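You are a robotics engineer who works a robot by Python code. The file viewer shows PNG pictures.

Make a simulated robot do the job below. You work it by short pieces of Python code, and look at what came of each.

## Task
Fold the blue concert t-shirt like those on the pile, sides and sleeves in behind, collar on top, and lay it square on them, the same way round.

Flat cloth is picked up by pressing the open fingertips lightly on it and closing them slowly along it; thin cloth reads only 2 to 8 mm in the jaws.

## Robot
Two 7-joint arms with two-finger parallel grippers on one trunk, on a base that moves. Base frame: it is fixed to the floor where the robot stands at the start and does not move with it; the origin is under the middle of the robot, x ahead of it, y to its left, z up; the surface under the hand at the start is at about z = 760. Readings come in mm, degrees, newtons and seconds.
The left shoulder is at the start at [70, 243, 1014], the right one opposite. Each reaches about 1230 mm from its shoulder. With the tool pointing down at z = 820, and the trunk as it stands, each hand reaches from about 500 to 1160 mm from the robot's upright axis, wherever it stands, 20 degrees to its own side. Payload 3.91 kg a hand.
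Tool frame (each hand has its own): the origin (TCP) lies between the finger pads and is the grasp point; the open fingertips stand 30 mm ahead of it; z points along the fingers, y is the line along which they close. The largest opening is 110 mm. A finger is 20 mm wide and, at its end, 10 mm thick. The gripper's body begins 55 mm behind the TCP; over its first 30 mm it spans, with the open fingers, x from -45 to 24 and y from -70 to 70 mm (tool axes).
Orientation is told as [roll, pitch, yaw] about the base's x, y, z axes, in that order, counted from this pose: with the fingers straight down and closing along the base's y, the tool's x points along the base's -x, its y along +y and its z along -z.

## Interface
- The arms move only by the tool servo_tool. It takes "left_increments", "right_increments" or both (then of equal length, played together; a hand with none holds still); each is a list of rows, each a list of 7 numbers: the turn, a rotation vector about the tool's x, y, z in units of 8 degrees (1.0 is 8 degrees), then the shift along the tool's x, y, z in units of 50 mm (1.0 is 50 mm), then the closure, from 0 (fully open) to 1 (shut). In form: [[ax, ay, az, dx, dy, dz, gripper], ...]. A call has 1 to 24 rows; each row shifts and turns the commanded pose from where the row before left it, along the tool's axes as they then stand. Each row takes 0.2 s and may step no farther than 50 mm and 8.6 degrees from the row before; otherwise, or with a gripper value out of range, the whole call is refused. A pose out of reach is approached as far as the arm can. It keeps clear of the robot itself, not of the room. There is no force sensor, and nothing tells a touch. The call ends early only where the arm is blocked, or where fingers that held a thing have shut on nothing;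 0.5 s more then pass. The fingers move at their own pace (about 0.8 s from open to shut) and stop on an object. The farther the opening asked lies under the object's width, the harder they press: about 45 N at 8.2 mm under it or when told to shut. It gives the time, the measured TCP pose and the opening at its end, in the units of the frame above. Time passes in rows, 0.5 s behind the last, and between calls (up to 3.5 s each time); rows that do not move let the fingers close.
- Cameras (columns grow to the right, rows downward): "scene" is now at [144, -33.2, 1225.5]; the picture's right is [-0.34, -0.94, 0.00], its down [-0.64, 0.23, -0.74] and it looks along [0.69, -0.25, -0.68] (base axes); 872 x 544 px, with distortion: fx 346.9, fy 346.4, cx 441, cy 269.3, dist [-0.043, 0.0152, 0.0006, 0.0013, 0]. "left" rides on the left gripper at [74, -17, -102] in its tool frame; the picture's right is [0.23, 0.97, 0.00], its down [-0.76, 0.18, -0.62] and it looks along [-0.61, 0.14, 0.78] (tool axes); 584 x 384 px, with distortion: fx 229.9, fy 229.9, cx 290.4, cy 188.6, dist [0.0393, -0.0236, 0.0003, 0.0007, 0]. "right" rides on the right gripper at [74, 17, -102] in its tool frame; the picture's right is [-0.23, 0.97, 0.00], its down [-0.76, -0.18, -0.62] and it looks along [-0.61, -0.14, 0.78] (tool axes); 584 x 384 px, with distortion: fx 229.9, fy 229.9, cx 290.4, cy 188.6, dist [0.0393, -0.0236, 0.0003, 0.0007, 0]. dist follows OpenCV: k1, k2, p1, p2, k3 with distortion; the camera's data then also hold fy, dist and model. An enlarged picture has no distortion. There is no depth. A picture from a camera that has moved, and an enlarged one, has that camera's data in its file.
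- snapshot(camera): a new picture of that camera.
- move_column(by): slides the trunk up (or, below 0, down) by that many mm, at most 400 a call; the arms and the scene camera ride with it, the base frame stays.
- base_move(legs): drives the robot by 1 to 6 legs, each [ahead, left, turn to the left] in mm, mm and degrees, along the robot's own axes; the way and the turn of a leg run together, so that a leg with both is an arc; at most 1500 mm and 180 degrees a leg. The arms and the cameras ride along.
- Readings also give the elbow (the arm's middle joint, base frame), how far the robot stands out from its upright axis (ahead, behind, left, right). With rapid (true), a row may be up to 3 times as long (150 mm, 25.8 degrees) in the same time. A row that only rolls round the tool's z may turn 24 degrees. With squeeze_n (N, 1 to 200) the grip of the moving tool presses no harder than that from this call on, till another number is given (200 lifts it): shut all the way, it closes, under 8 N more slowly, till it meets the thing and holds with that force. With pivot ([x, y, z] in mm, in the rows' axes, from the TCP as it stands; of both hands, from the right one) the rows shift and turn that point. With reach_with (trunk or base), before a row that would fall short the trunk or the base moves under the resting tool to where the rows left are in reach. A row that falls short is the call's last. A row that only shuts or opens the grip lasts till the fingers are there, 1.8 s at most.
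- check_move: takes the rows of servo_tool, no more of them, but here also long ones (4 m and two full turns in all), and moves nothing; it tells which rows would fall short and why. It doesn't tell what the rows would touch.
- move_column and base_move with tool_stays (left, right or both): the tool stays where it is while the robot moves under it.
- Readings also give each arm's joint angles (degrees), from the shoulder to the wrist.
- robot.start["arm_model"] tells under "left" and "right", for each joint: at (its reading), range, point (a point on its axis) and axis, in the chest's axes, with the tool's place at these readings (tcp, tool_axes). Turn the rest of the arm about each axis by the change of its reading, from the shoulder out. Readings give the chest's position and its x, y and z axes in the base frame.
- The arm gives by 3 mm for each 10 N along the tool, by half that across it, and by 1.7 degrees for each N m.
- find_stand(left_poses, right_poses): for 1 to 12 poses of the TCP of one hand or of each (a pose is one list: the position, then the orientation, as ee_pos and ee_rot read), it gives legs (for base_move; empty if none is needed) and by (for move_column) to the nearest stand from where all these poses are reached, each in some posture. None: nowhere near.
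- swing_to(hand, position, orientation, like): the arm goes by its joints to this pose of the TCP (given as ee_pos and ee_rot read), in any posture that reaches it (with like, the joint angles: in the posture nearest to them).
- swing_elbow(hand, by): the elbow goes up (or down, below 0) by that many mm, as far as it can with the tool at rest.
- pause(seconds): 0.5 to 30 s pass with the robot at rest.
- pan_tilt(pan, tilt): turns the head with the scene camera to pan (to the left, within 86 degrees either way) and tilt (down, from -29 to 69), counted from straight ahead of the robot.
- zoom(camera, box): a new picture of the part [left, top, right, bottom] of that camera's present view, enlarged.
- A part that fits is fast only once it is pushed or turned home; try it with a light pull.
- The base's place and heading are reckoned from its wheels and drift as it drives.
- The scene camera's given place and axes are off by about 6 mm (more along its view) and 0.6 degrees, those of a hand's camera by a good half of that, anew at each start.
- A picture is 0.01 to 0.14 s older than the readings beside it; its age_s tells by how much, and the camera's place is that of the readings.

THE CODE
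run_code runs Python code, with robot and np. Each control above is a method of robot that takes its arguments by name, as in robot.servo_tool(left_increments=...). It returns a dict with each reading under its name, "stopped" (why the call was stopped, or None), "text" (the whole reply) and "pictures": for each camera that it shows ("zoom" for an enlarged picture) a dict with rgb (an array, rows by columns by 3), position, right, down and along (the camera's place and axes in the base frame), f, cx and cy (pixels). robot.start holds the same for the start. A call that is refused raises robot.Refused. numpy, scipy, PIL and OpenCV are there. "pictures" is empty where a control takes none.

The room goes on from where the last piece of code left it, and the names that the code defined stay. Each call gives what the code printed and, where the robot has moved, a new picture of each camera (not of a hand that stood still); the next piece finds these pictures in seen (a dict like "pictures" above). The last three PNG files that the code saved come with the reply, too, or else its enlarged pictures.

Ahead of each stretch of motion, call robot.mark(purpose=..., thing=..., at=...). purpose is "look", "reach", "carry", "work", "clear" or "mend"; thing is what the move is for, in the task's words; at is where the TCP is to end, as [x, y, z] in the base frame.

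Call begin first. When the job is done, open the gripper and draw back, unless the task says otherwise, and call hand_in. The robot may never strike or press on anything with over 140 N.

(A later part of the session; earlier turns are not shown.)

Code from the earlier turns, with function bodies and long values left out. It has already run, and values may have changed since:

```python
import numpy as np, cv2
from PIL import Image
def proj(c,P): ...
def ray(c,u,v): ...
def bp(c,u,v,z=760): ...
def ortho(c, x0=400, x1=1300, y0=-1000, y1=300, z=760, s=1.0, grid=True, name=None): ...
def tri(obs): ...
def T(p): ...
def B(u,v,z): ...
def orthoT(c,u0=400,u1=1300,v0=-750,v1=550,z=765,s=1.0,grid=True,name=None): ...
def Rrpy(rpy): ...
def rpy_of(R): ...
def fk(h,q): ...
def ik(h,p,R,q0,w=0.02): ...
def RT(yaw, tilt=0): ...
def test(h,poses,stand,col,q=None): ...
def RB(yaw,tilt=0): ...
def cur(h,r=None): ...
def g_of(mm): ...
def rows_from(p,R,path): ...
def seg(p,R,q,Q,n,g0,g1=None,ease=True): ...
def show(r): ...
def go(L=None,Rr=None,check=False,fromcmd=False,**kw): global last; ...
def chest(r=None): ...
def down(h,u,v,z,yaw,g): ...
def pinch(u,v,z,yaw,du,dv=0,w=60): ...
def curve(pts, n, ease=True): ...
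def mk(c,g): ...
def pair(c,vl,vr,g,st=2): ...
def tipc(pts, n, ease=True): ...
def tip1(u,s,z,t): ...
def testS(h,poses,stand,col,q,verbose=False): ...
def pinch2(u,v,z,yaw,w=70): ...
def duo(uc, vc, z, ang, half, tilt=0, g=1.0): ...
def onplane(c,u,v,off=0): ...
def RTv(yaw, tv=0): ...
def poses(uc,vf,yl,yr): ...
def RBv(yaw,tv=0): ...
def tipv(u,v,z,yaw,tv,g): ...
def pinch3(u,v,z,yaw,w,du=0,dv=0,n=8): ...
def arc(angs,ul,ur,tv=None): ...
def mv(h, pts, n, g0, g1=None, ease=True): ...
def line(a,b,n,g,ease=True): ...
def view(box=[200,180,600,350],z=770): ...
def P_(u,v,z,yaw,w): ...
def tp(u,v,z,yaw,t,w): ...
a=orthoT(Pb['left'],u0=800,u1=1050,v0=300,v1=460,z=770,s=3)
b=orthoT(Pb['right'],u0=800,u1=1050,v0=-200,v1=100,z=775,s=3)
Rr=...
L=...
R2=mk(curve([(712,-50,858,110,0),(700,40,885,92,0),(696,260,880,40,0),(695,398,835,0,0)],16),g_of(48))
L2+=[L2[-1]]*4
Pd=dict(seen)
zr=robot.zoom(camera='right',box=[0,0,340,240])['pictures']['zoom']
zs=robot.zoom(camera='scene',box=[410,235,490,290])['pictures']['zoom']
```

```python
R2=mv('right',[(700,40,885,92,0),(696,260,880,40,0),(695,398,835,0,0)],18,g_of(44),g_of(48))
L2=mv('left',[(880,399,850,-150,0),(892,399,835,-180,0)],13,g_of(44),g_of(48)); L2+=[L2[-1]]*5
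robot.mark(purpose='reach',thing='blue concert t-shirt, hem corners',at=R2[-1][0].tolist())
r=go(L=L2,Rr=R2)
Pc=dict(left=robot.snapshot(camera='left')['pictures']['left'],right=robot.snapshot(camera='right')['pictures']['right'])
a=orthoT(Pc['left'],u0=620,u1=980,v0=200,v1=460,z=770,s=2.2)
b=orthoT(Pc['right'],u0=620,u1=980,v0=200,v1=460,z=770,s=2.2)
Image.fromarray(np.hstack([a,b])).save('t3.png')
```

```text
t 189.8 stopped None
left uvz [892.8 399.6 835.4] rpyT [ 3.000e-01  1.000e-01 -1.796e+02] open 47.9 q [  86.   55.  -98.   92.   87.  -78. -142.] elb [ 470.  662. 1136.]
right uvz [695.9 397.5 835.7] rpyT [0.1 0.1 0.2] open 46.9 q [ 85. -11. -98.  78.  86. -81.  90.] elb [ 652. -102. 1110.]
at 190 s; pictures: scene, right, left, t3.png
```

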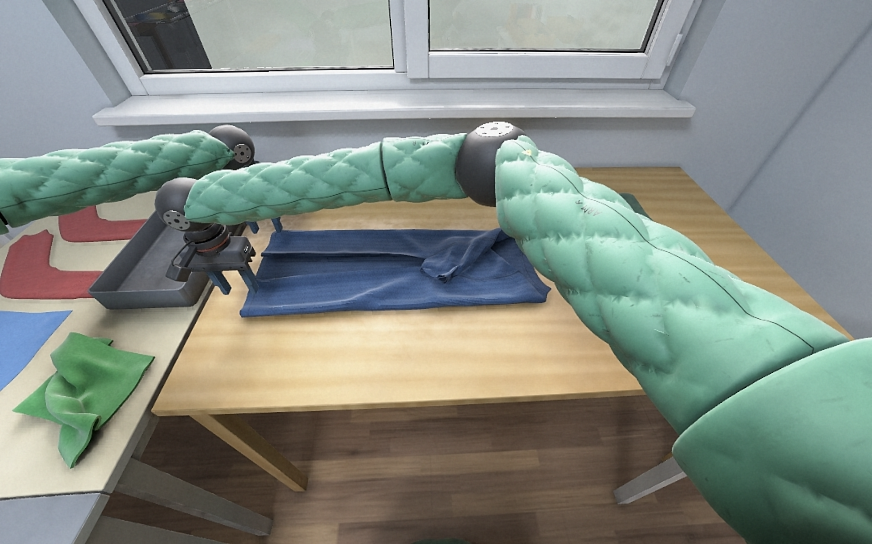

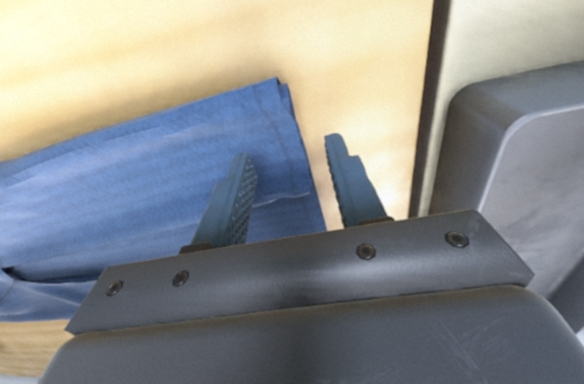

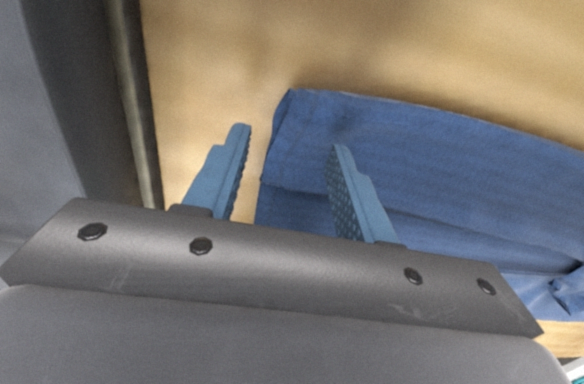

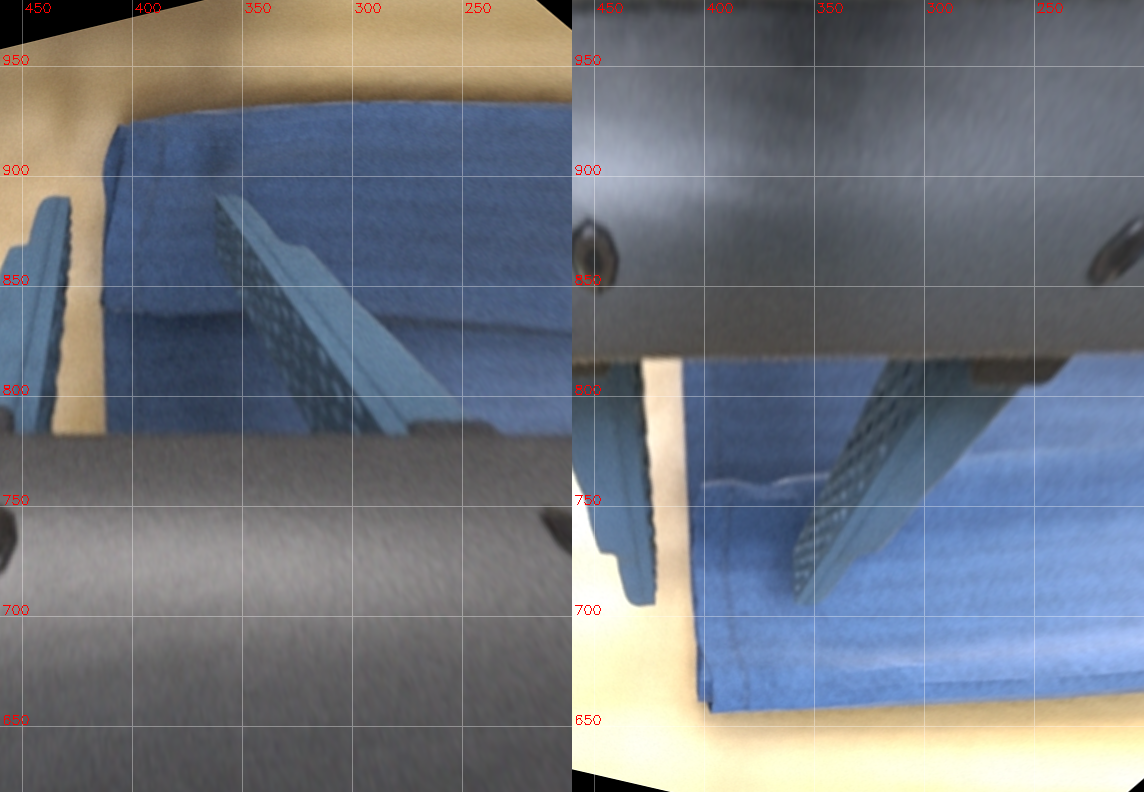

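```python
def pinchv(u,vin,z,yaw,w,th=7,sg=1,n=5):
    return [P_(u,vin+sg*max(x,th)/2,z,yaw,x) for x in list(np.linspace(w,14,n))+[0,0]]
L=down('left',890,387.5,791,-180,g_of(37))+pinchv(890,369,790.5,-180,37)
Rr=down('right',697,379.5,791,0,g_of(37))+pinchv(697,361,790.5,0,37)
robot.mark(purpose='reach',thing='blue concert t-shirt, pinch the hem',at=Rr[-1][0].tolist())
r=go(L=L,Rr=Rr)
za=robot.zoom(camera='right',box=[190,55,400,195])
zb=robot.zoom(camera='left',box=[190,55,400,195])
```

```text
t 192.9 stopped None
left uvz [889.6 373.6 794.1] rpyT [-1.000e-01  2.000e-01  1.799e+02] open 6.1 q [  84.   52. -100.   91.   85.  -75. -140.] elb [ 484.  648. 1120.]
right uvz [696.3 366.6 794. ] rpyT [ 0.2  0.  -0.2] open 6.8 q [  83.   -8. -101.   81.   84.  -79.   91.] elb [ 656. -129. 1089.]
at 193 s; pictures: scene, right, left, 176_zoom.png, 177_zoom.png
```

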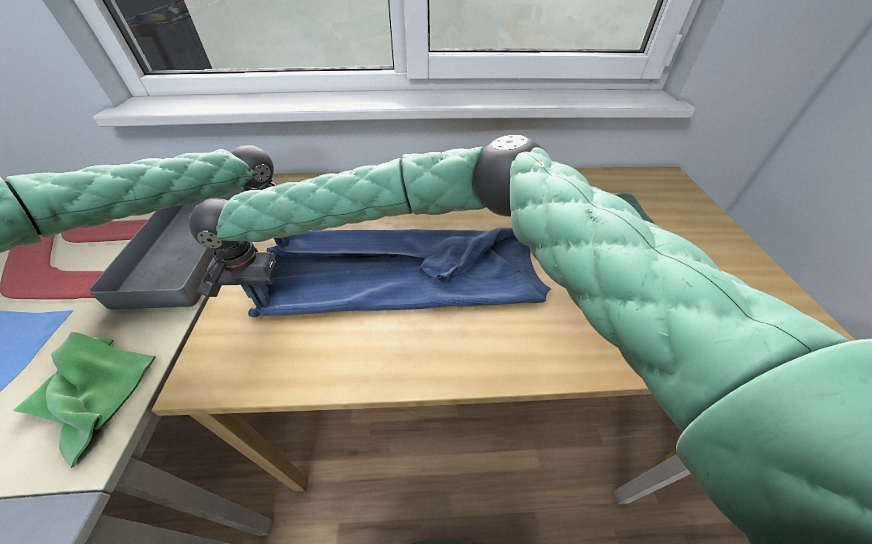

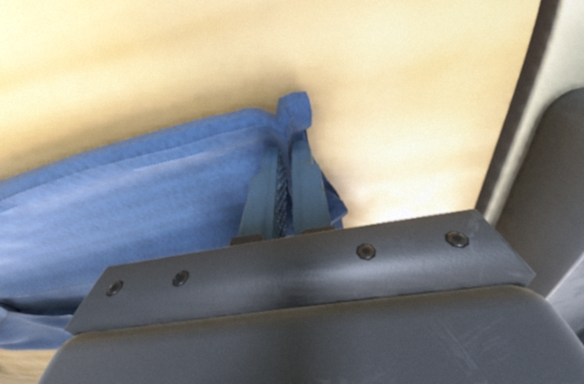

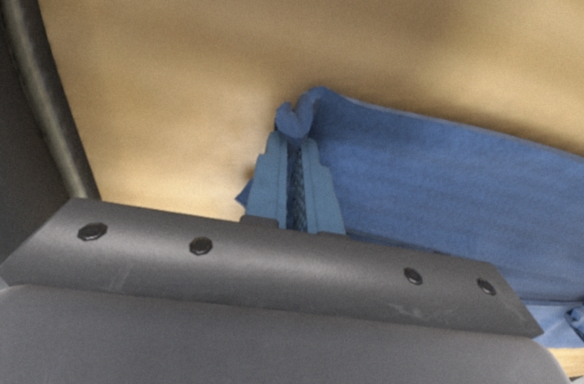

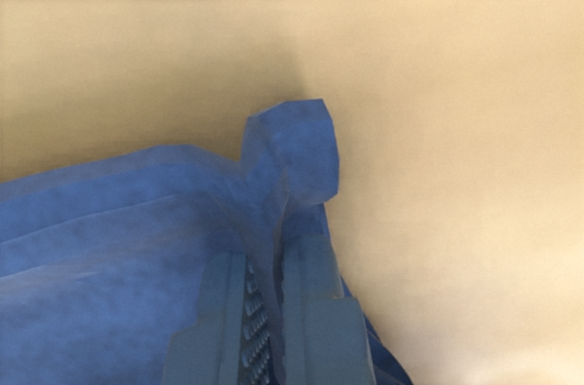

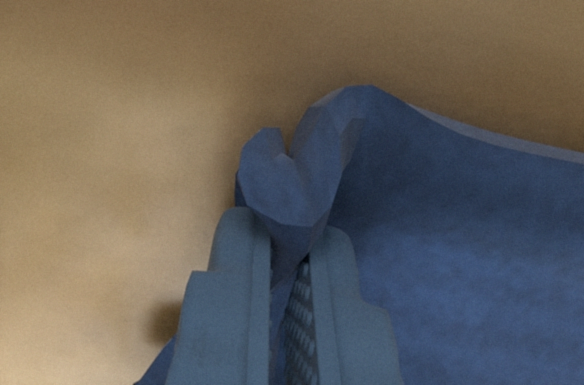

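```python
def hem(c,g=1.0):
    L=[tipv(890.5,v+4*f,z,-180,t,g) for f,v,z,_,t in c]; Rr=[tipv(696,v-4*f,z,0,t,g) for f,v,z,_,t in c]; return L,Rr
c1=curve([(0.9,370,764,0,0),(0.8,352,812,0,0),(0.6,285,925,0,0),(0.3,180,1010,0,0),(0,82,1044,0,0)],15)
c2=curve([(0,82,1044,0,0),(0,-20,1003,0,-6),(0,-110,920,0,-14),(0,-172,838,0,-21),(0,-197,789,0,-25)],15)
L1,R1=hem(c1); L2,R2=hem(c2)
ck=robot.check_move(left_increments=rows_from(*cur('left'),L1[::2]+L2[::2]),right_increments=rows_from(*cur('right'),R1[::2]+R2[::2]))['text']; print(ck)
if 'every row' in ck:
    robot.mark(purpose='work',thing='blue concert t-shirt, fold the hem up to the shoulders',at=R2[-1][0].tolist())
    r=go(L=L1,Rr=R1)
    s_top=robot.zoom(camera='scene',box=[330,90,600,330]); Image.fromarray(s_top['pictures']['zoom']['rgb']).save('t0.png')
    r=go(L=L2,Rr=R2)
    view(box=[350,170,620,350],z=782)
```

```text
every row is in reach
t 196.4 stopped None
left uvz [ 890.4   79.4 1070.2] rpyT [  0.    0.  179.9] open 5.0 q [  99.   32.  -91.   93.   97.  -93. -119.] elb [ 602.  497. 1239.]
right uvz [ 695.7   80.1 1071.1] rpyT [-0.3  0.1 -0.1] open 6.5 q [ 98.  23. -87. 112.  99. -93.  90.] elb [ 640. -418. 1238.]
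t 201.5 stopped None
left uvz [ 890.9 -208.9  815.9] rpyT [ -25.1    0.  -179.8] open 4.8 q [  88.   -7. -107.   62.   86.  -97. -111.] elb [ 662.  145. 1132.]
right uvz [ 697.4 -209.   816.7] rpyT [24.9 -0.3  0.1] open 6.5 q [ 74.  61. -90. 121.  88. -60.  56.] elb [ 416. -698. 1081.]
at 202 s; pictures: scene, right, left, t0.png, t1.png, t2.png
```

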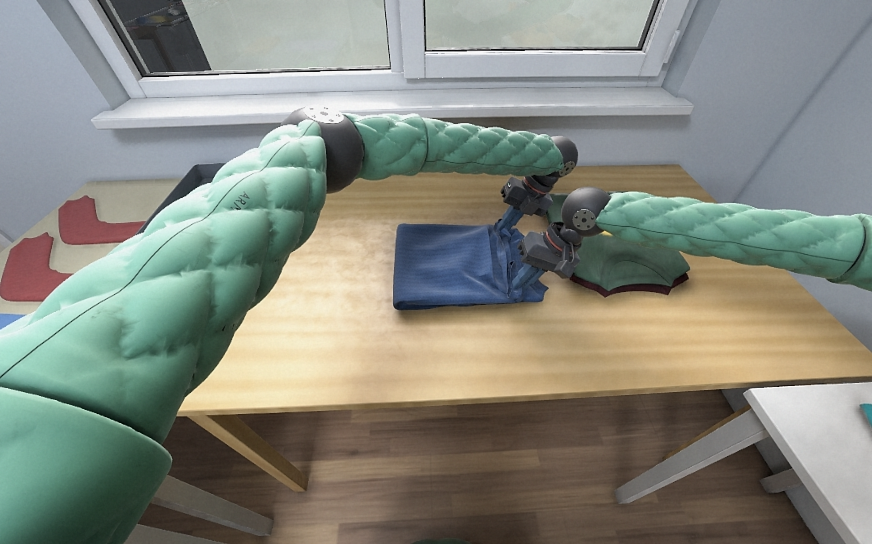

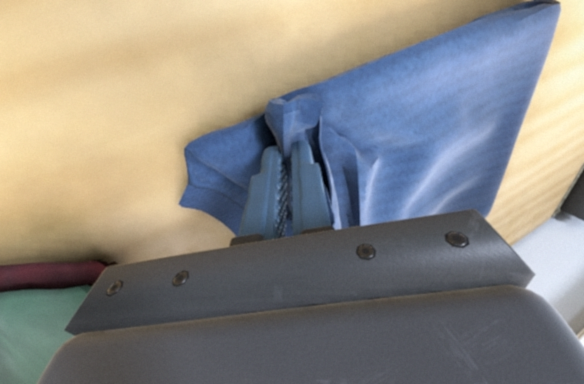

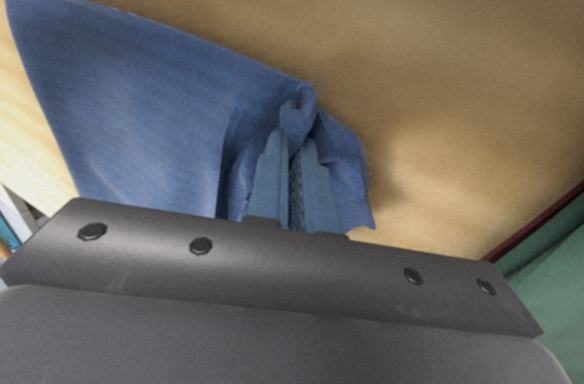

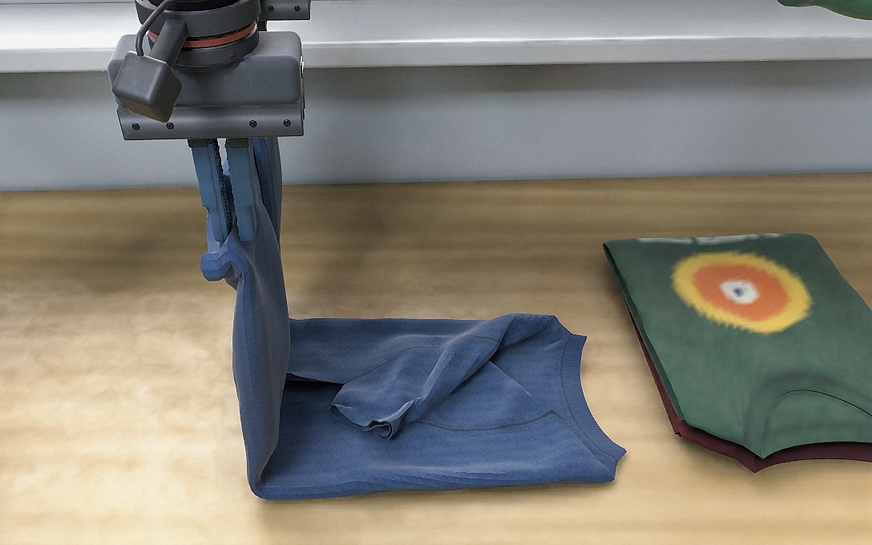

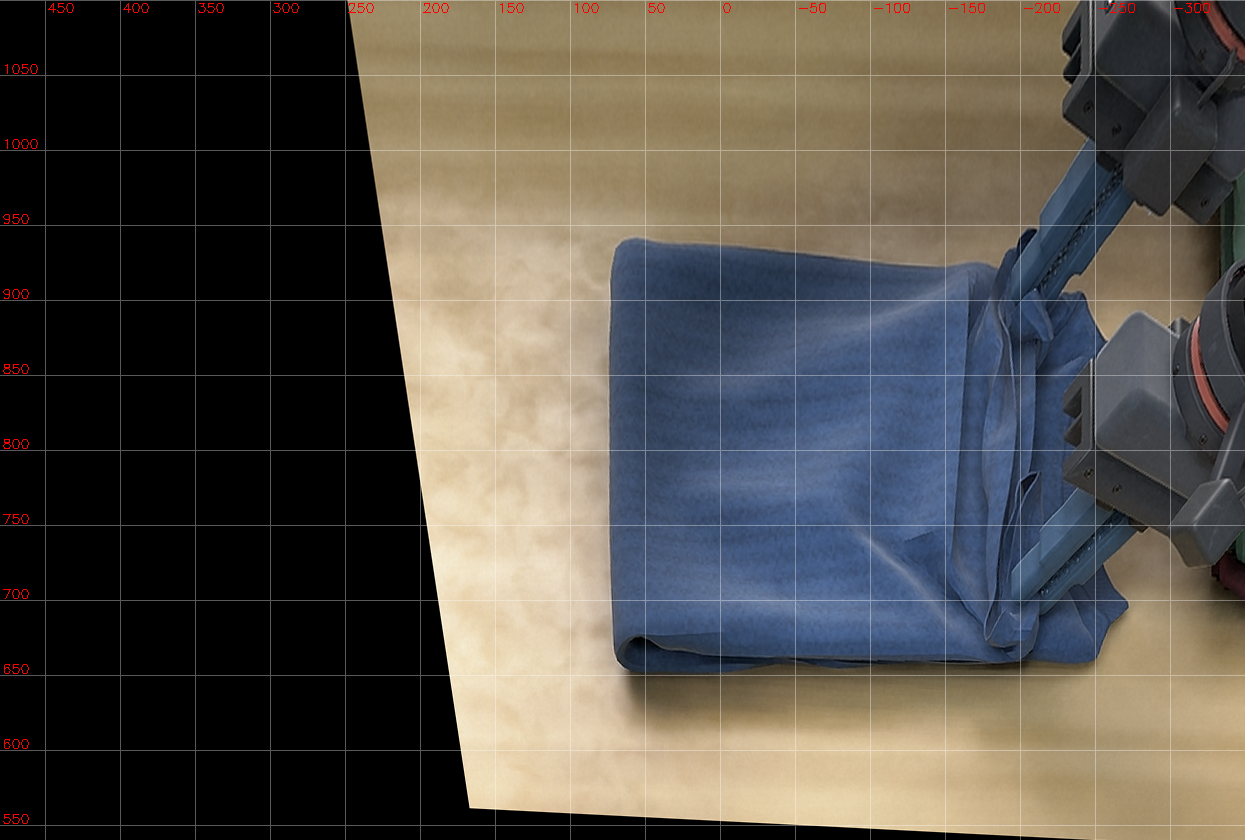

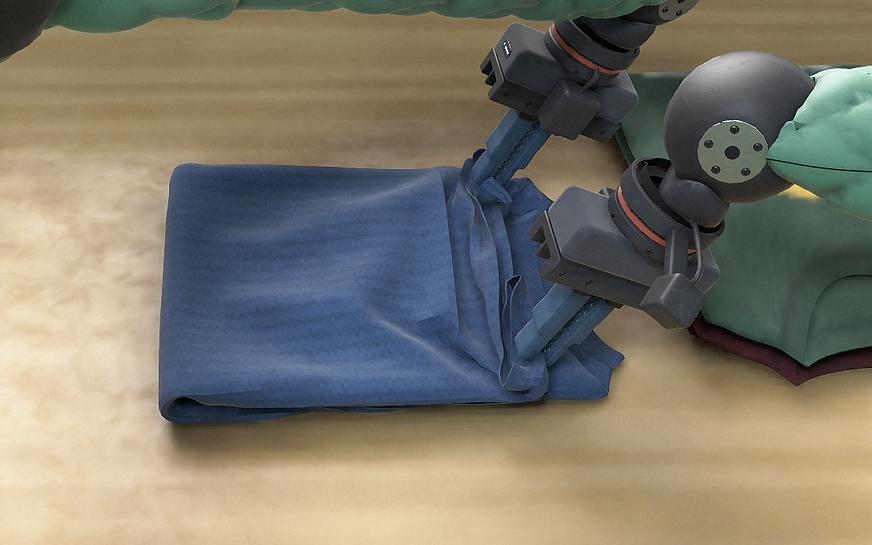

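```python
za=robot.zoom(camera='scene',box=[470,205,570,315])
zb=robot.zoom(camera='right',box=[170,70,440,240])
zc=robot.zoom(camera='left',box=[170,60,440,235])
```

```text
at 202 s; pictures: 185_zoom.png, 186_zoom.png, 187_zoom.png
```

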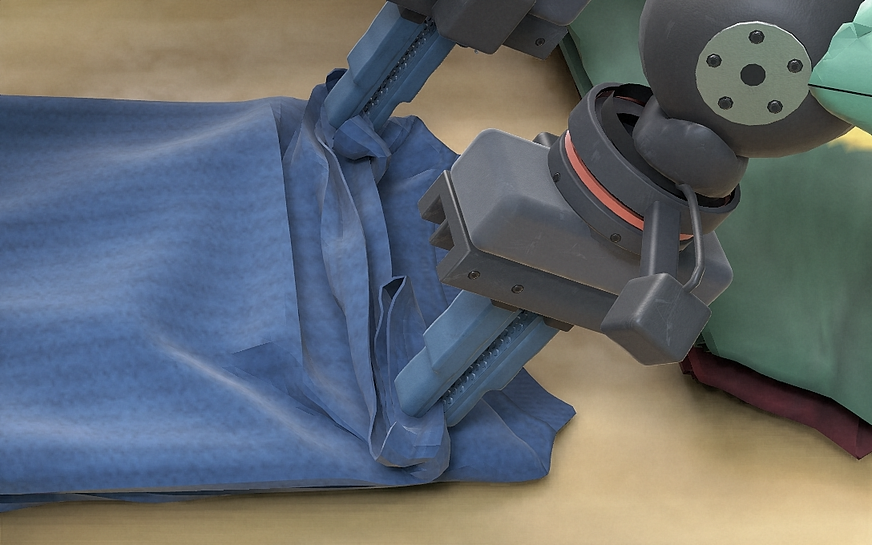

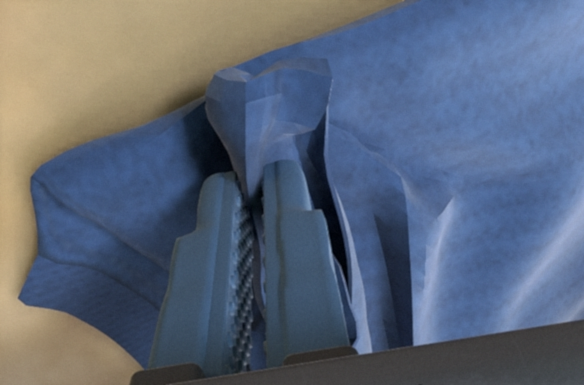

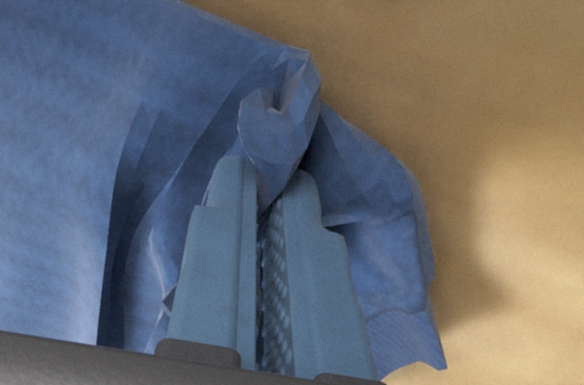

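```python
rel=[((-202,789,-24),0),((-203,789,-22),16),((-203,789,-18),30),((-204,788,-13),44),((-210,787,-9),52),((-224,786,-6),52),((-240,786,-4),52),((-255,788,-2),52),((-262,800,0),54),((-256,818,0),58),((-236,826,0),60),((-214,824,0),60),((-206,820,0),60)]
L=[tipv(890.5-5*min(1,max(0,i-8)/4),v,z,-180,t,g_of(w)) for i,((v,z,t),w) in enumerate(rel)]; Rr=[tipv(696-5*min(1,max(0,i-8)/4),v,z,0,t,g_of(w)) for i,((v,z,t),w) in enumerate(rel)]
robot.mark(purpose='reach',thing='blue concert t-shirt, let go of the hem and hover over the shoulders',at=Rr[-1][0].tolist())
r=go(L=L,Rr=Rr)
Pe=dict(left=robot.snapshot(camera='left')['pictures']['left'],right=robot.snapshot(camera='right')['pictures']['right'])
a=orthoT(Pe['left'],u0=620,u1=980,v0=-330,v1=-50,z=778,s=2.2)
b=orthoT(Pe['right'],u0=620,u1=980,v0=-330,v1=-50,z=778,s=2.2)
Image.fromarray(np.hstack([a,b])).save('t3.png')
view(box=[350,170,620,350],z=780)
```

```text
t 205.2 stopped None
left uvz [ 885.9 -206.   849.9] rpyT [-1.000e-01 -3.000e-01  1.797e+02] open 60.8 q [  87.    4.  -98.   74.   89.  -81. -110.] elb [ 670.  246. 1128.]
right uvz [ 690.7 -205.9  849.5] rpyT [0.4 0.2 0.1] open 59.5 q [ 82.  54. -95. 123.  80. -83.  70.] elb [ 479. -657. 1113.]
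at 205 s; pictures: scene, right, left, t3.png, t1.png, t2.png
```

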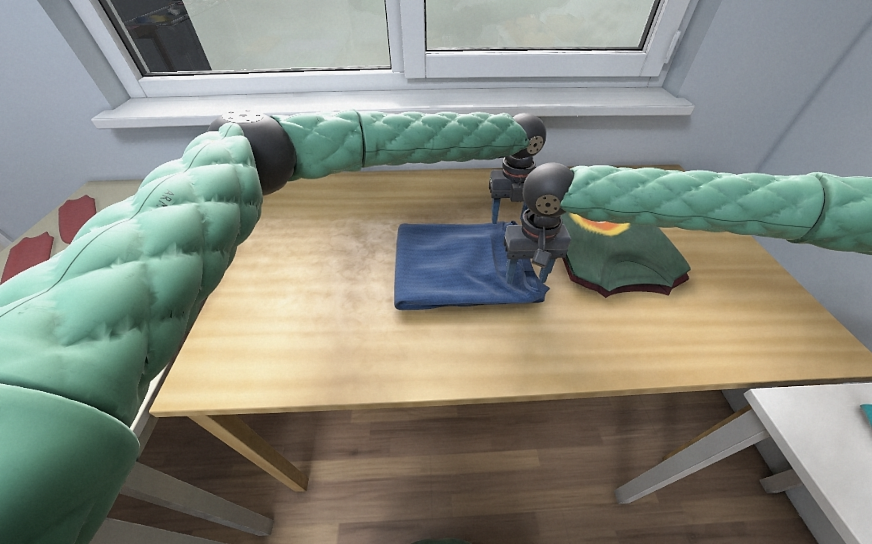

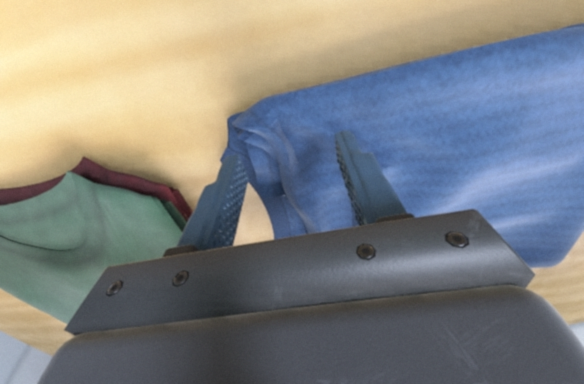

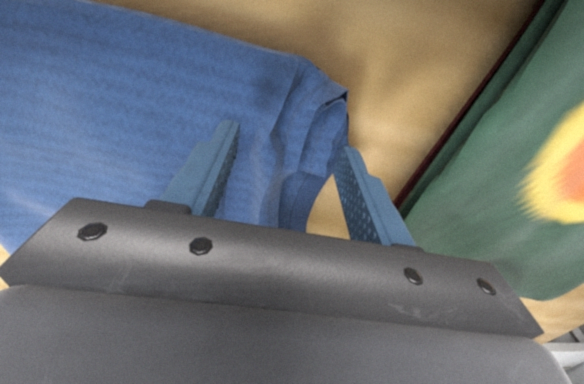

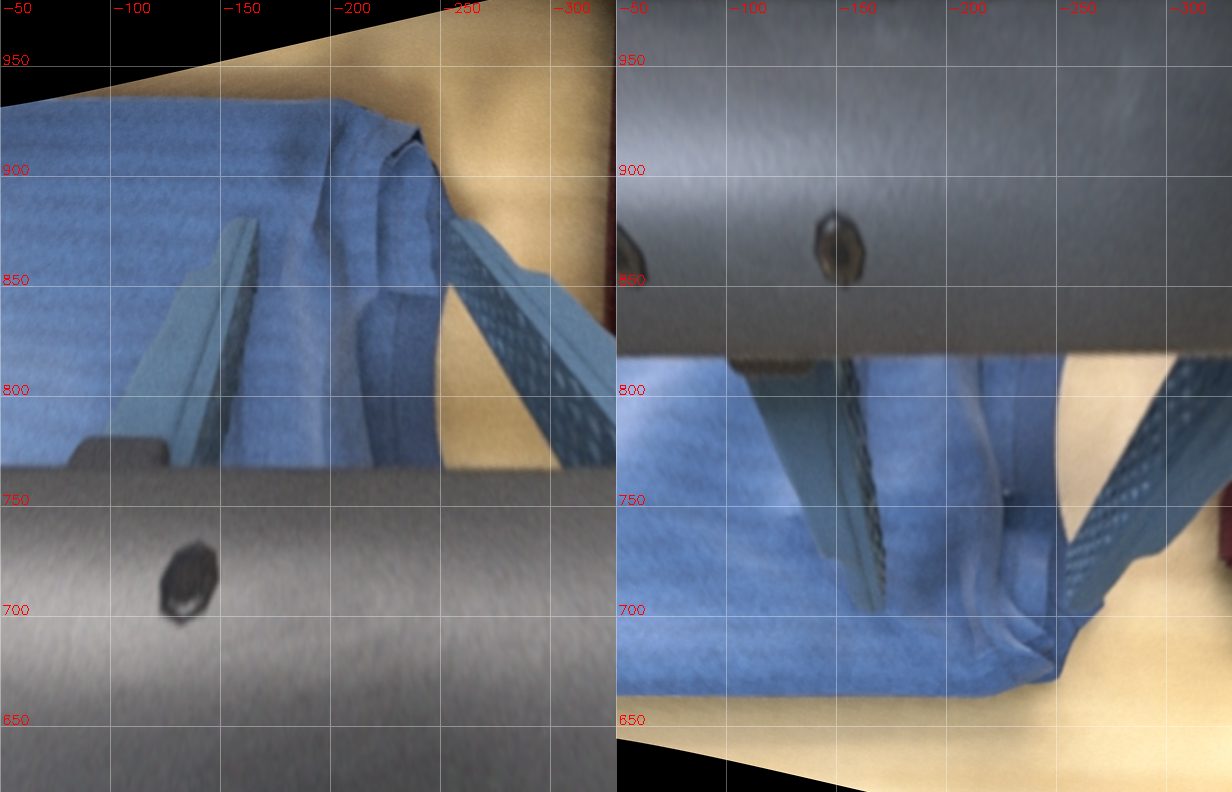

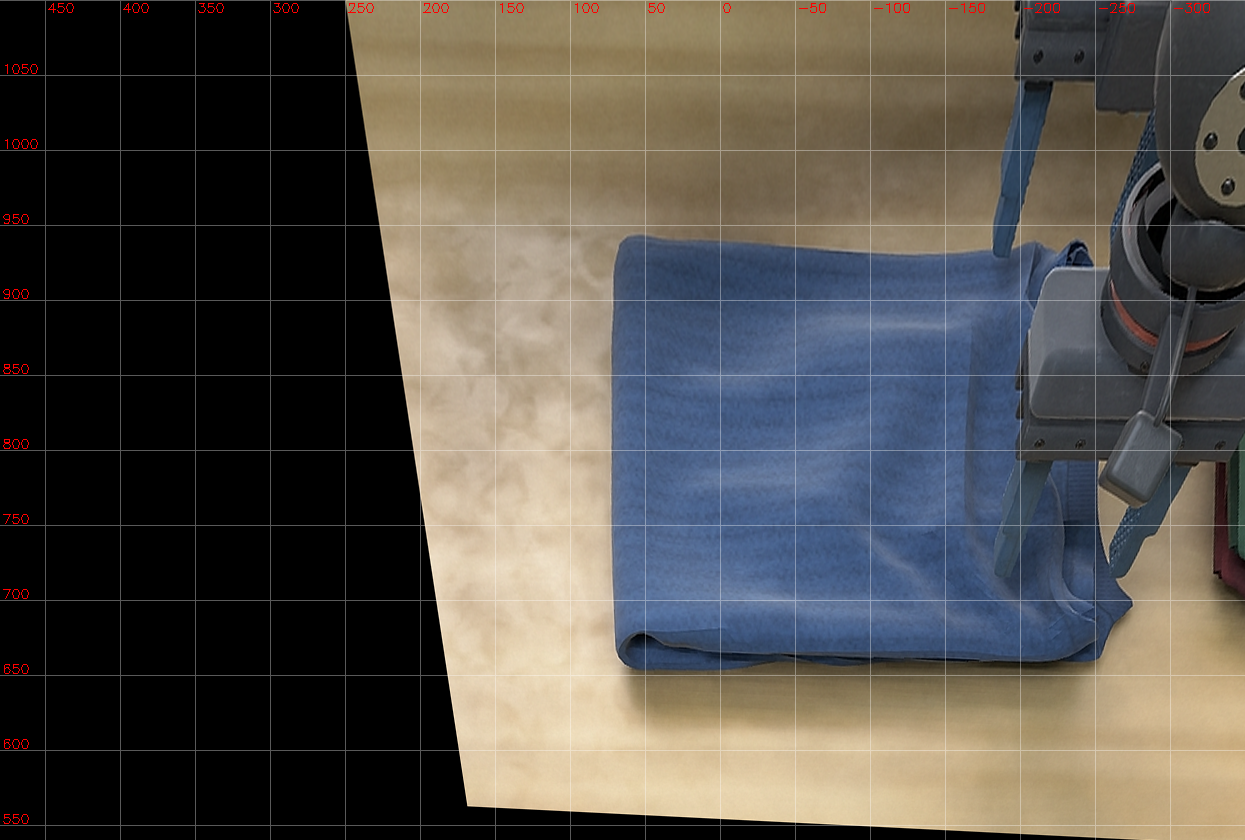

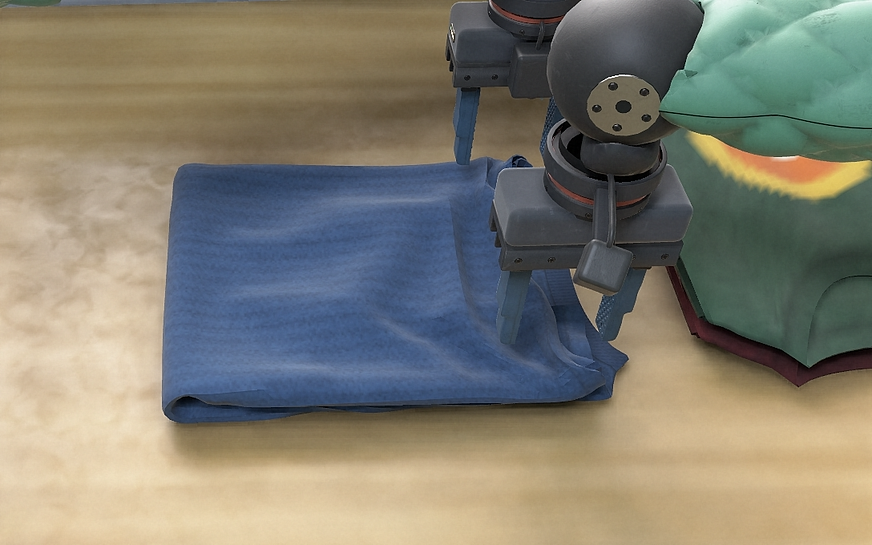

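```python
def gp(u,yaw,tv0):
    out=[]
    p=T(cur('left' if yaw else 'right')[0])
    for s in (0.25,0.55,0.8,0.93,1.0,1.0):
        out.append(tipv(p[0]+(u-p[0])*s,p[1]+(-201-p[1])*s,p[2]-30+(766.5-(p[2]-30))*s,yaw,tv0*s,g_of(66)))
    ws=list(np.linspace(66,24,9))[1:]+[0,0]
    for i,w in enumerate(ws): out.append(tipv(u,-201,766,yaw,tv0*(1-0.5*i/9),g_of(w)))
    return out
L=gp(893,-180,-4); Rr=gp(695,0,-2.5)
robot.mark(purpose='reach',thing='blue concert t-shirt, pinch both shoulders',at=Rr[-1][0].tolist())
r=go(L=L,Rr=Rr)
za=robot.zoom(camera='right',box=[170,45,420,215])
zb=robot.zoom(camera='left',box=[170,45,420,215])
zc=robot.zoom(camera='scene',box=[450,200,590,320])
```

```text
t 209.2 stopped None
left uvz [ 893.  -202.6  798.7] rpyT [-2.1e+00  1.0e-01  1.8e+02] open 7.8 q [  84.    3. -100.   70.   86.  -80. -112.] elb [ 668.  233. 1098.]
right uvz [ 695.4 -201.3  798. ] rpyT [ 1.2 -0.3 -0.1] open 6.8 q [ 79.  53. -97. 121.  76. -79.  70.] elb [ 482. -650. 1090.]
at 211 s; pictures: scene, right, left, 194_zoom.png, 195_zoom.png, 196_zoom.png
```

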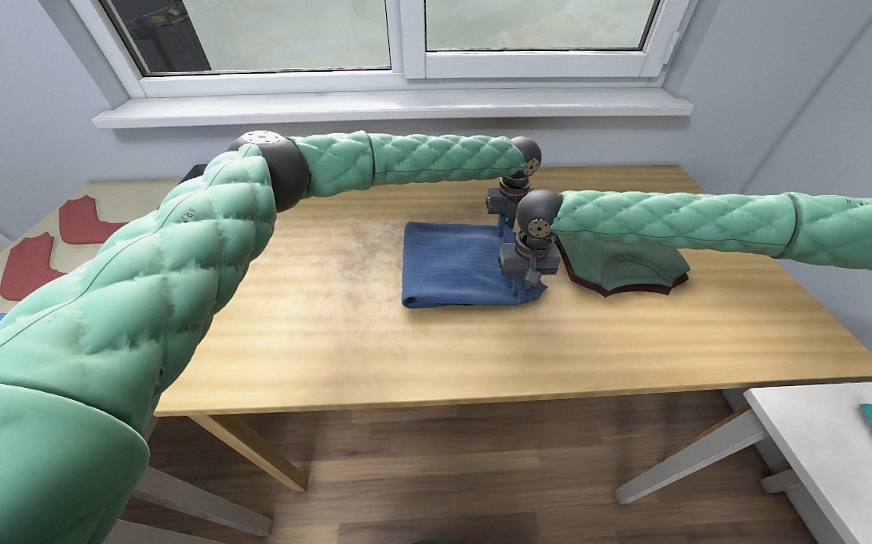

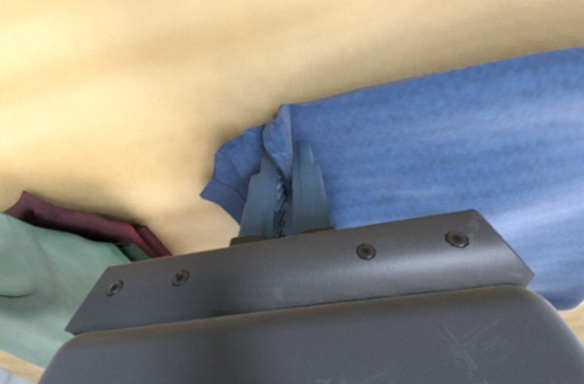

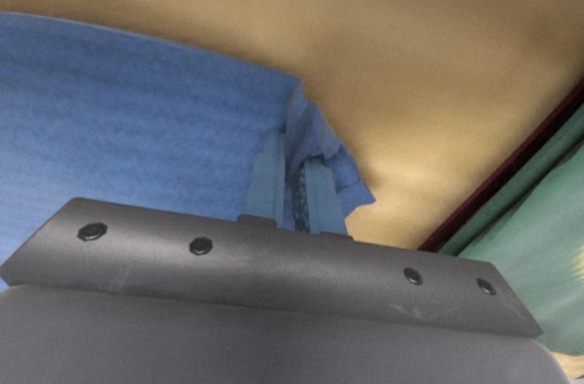

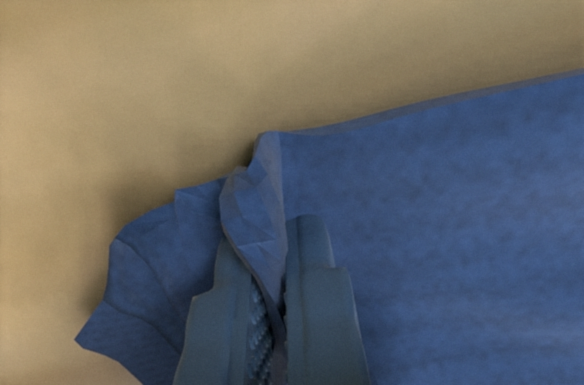

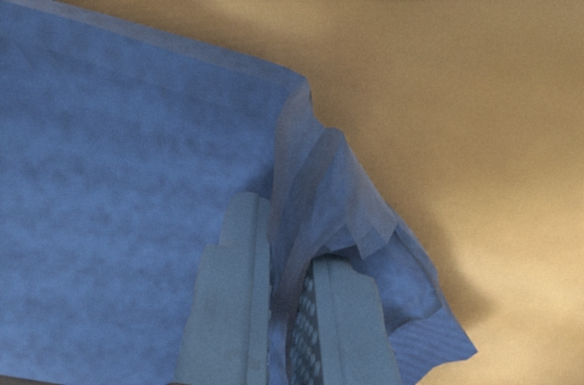

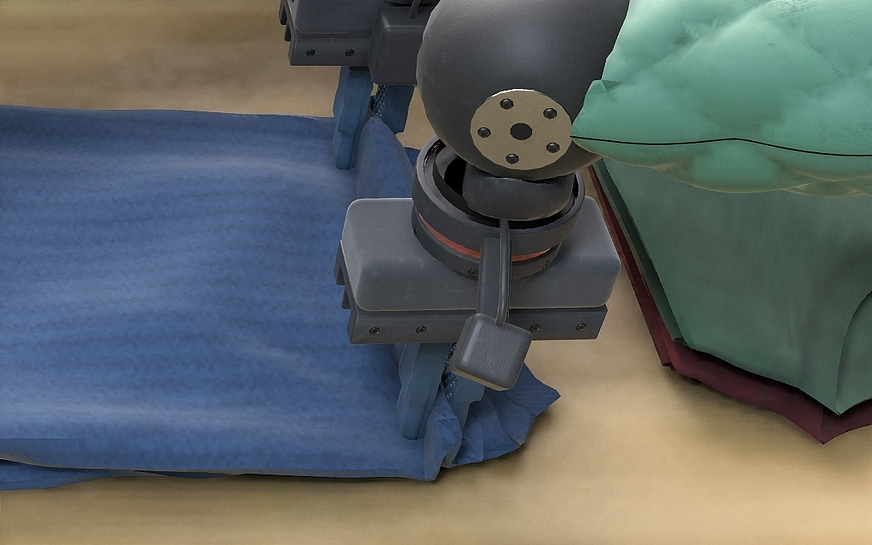

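```python
def op(u,u2,yaw,vc):
    out=[tipv(u,-201.5,769.5,yaw,-2,g_of(w)) for w in (22,36,50,62)]
    out+=[tipv(u,-202,778,yaw,-2,g_of(66)),tipv(u+(u2-u)*0.3,-205,794,yaw,-3,g_of(70)),tipv(u+(u2-u)*0.8,vc+3,802,yaw,-4,g_of(72)),tipv(u2,vc,800,yaw,-4.5,g_of(72))]
    return out
L=op(893,890,-180,-215); Rr=op(695,684,0,-218)
robot.mark(purpose='mend',thing='blue concert t-shirt, grip both shoulders anew',at=Rr[-1][0].tolist())
r=go(L=L,Rr=Rr)
Pe=dict(left=robot.snapshot(camera='left')['pictures']['left'],right=robot.snapshot(camera='right')['pictures']['right'])
a=orthoT(Pe['left'],u0=790,u1=970,v0=-320,v1=-120,z=768,s=3.5)
b=orthoT(Pe['right'],u0=620,u1=800,v0=-320,v1=-120,z=768,s=3.5)
Image.fromarray(np.hstack([a,b])).save('t3.png')
view(box=[350,170,620,350],z=770)
```

```text
t 214.2 stopped None
left uvz [ 889.7 -216.6  827.9] rpyT [ -4.5   0.  180. ] open 73.2 q [  86.    1. -100.   70.   88.  -83. -111.] elb [ 669.  217. 1120.]
right uvz [ 683.7 -220.2  827.7] rpyT [ 4.2  0.1 -0.1] open 73.0 q [ 79.  57. -94. 123.  79. -78.  68.] elb [ 455. -675. 1101.]
at 214 s; pictures: scene, right, left, t3.png, t1.png, t2.png
```

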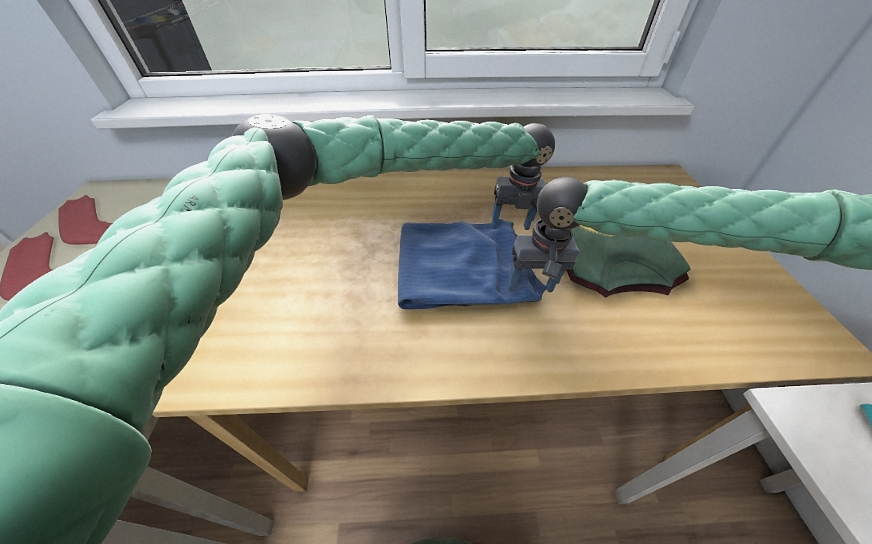

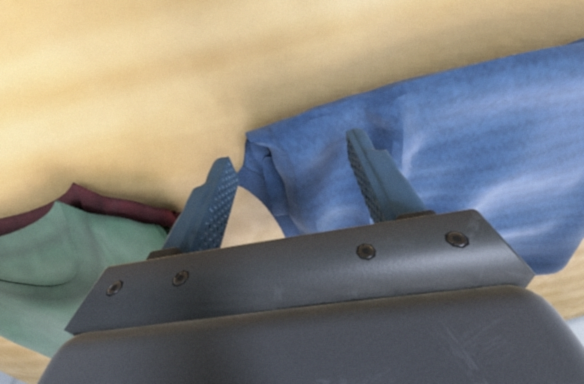

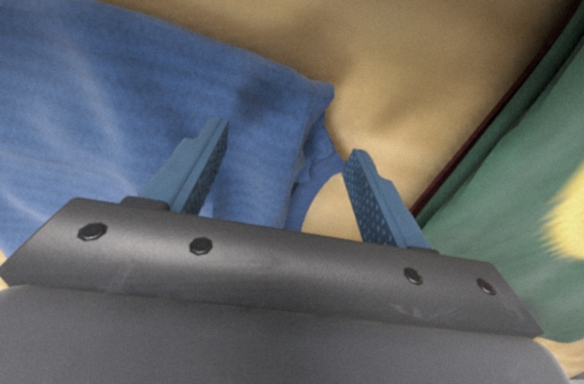

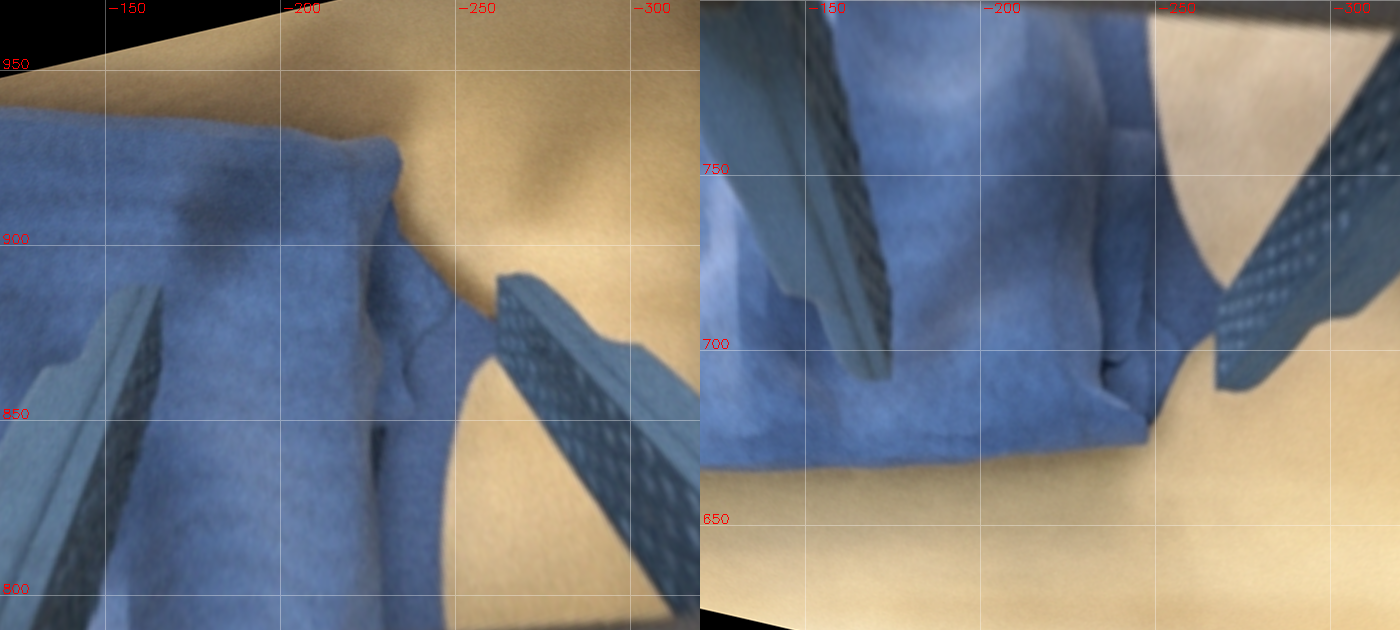

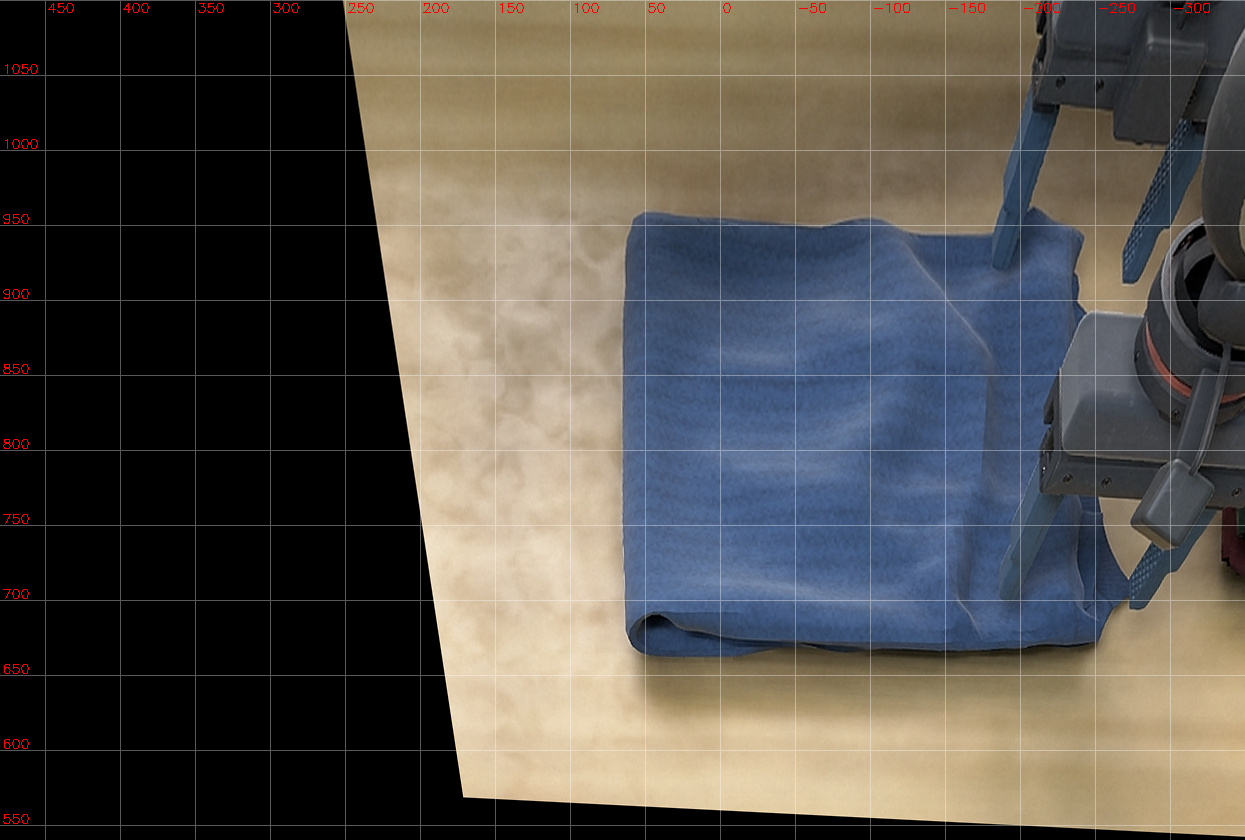

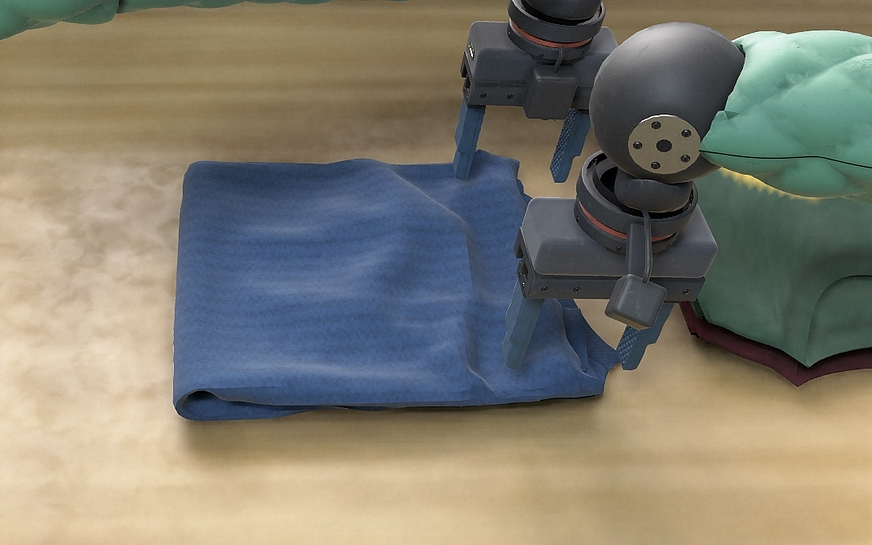

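```python
def gp2(h,u,yaw,vin,w0=70):
    p,R=cur(h); p=T(p+30*R[:,2]); out=[]
    tl=lambda w:-min(10,np.degrees(np.arctan(6.8/(w+10))))
    for s in (0.3,0.62,0.85,0.96,1.0,1.0):
        sl=min(1,s*1.7)
        out.append(tipv(p[0]+(u-p[0])*sl,p[1]+(vin-w0/2-p[1])*sl,p[2]+(760.3-p[2])*s,yaw,tl(w0),g_of(w0)))
    for w in list(np.linspace(w0,22,11))[1:]+[0,0]:
        we=max(w,15); out.append(tipv(u,vin-we/2,760.3+(1.0 if w<30 else 0),yaw,tl(we),g_of(w)))
    return out
L=gp2('left',879,-180,-173); Rr=gp2('right',699,0,-177)
robot.mark(purpose='mend',thing='blue concert t-shirt, pinch all layers at both shoulders',at=Rr[-1][0].tolist())
r=go(L=L,Rr=Rr)
za=robot.zoom(camera='right',box=[170,45,420,215])
zb=robot.zoom(camera='left',box=[170,45,420,215])
zc=robot.zoom(camera='scene',box=[400,200,592,320])
```

```text
t 218.4 stopped None
left uvz [ 878.7 -188.3  796.7] rpyT [ -10.     0.2 -179.6] open 9.4 q [  85.    2. -103.   72.   86.  -85. -109.] elb [ 669.  225. 1111.]
right uvz [ 700.2 -190.4  795.5] rpyT [10.3 -0.2  0.3] open 10.0 q [ 76.  54. -94. 120.  79. -71.  66.] elb [ 468. -660. 1078.]
at 219 s; pictures: scene, right, left, 204_zoom.png, 205_zoom.png, 206_zoom.png
```

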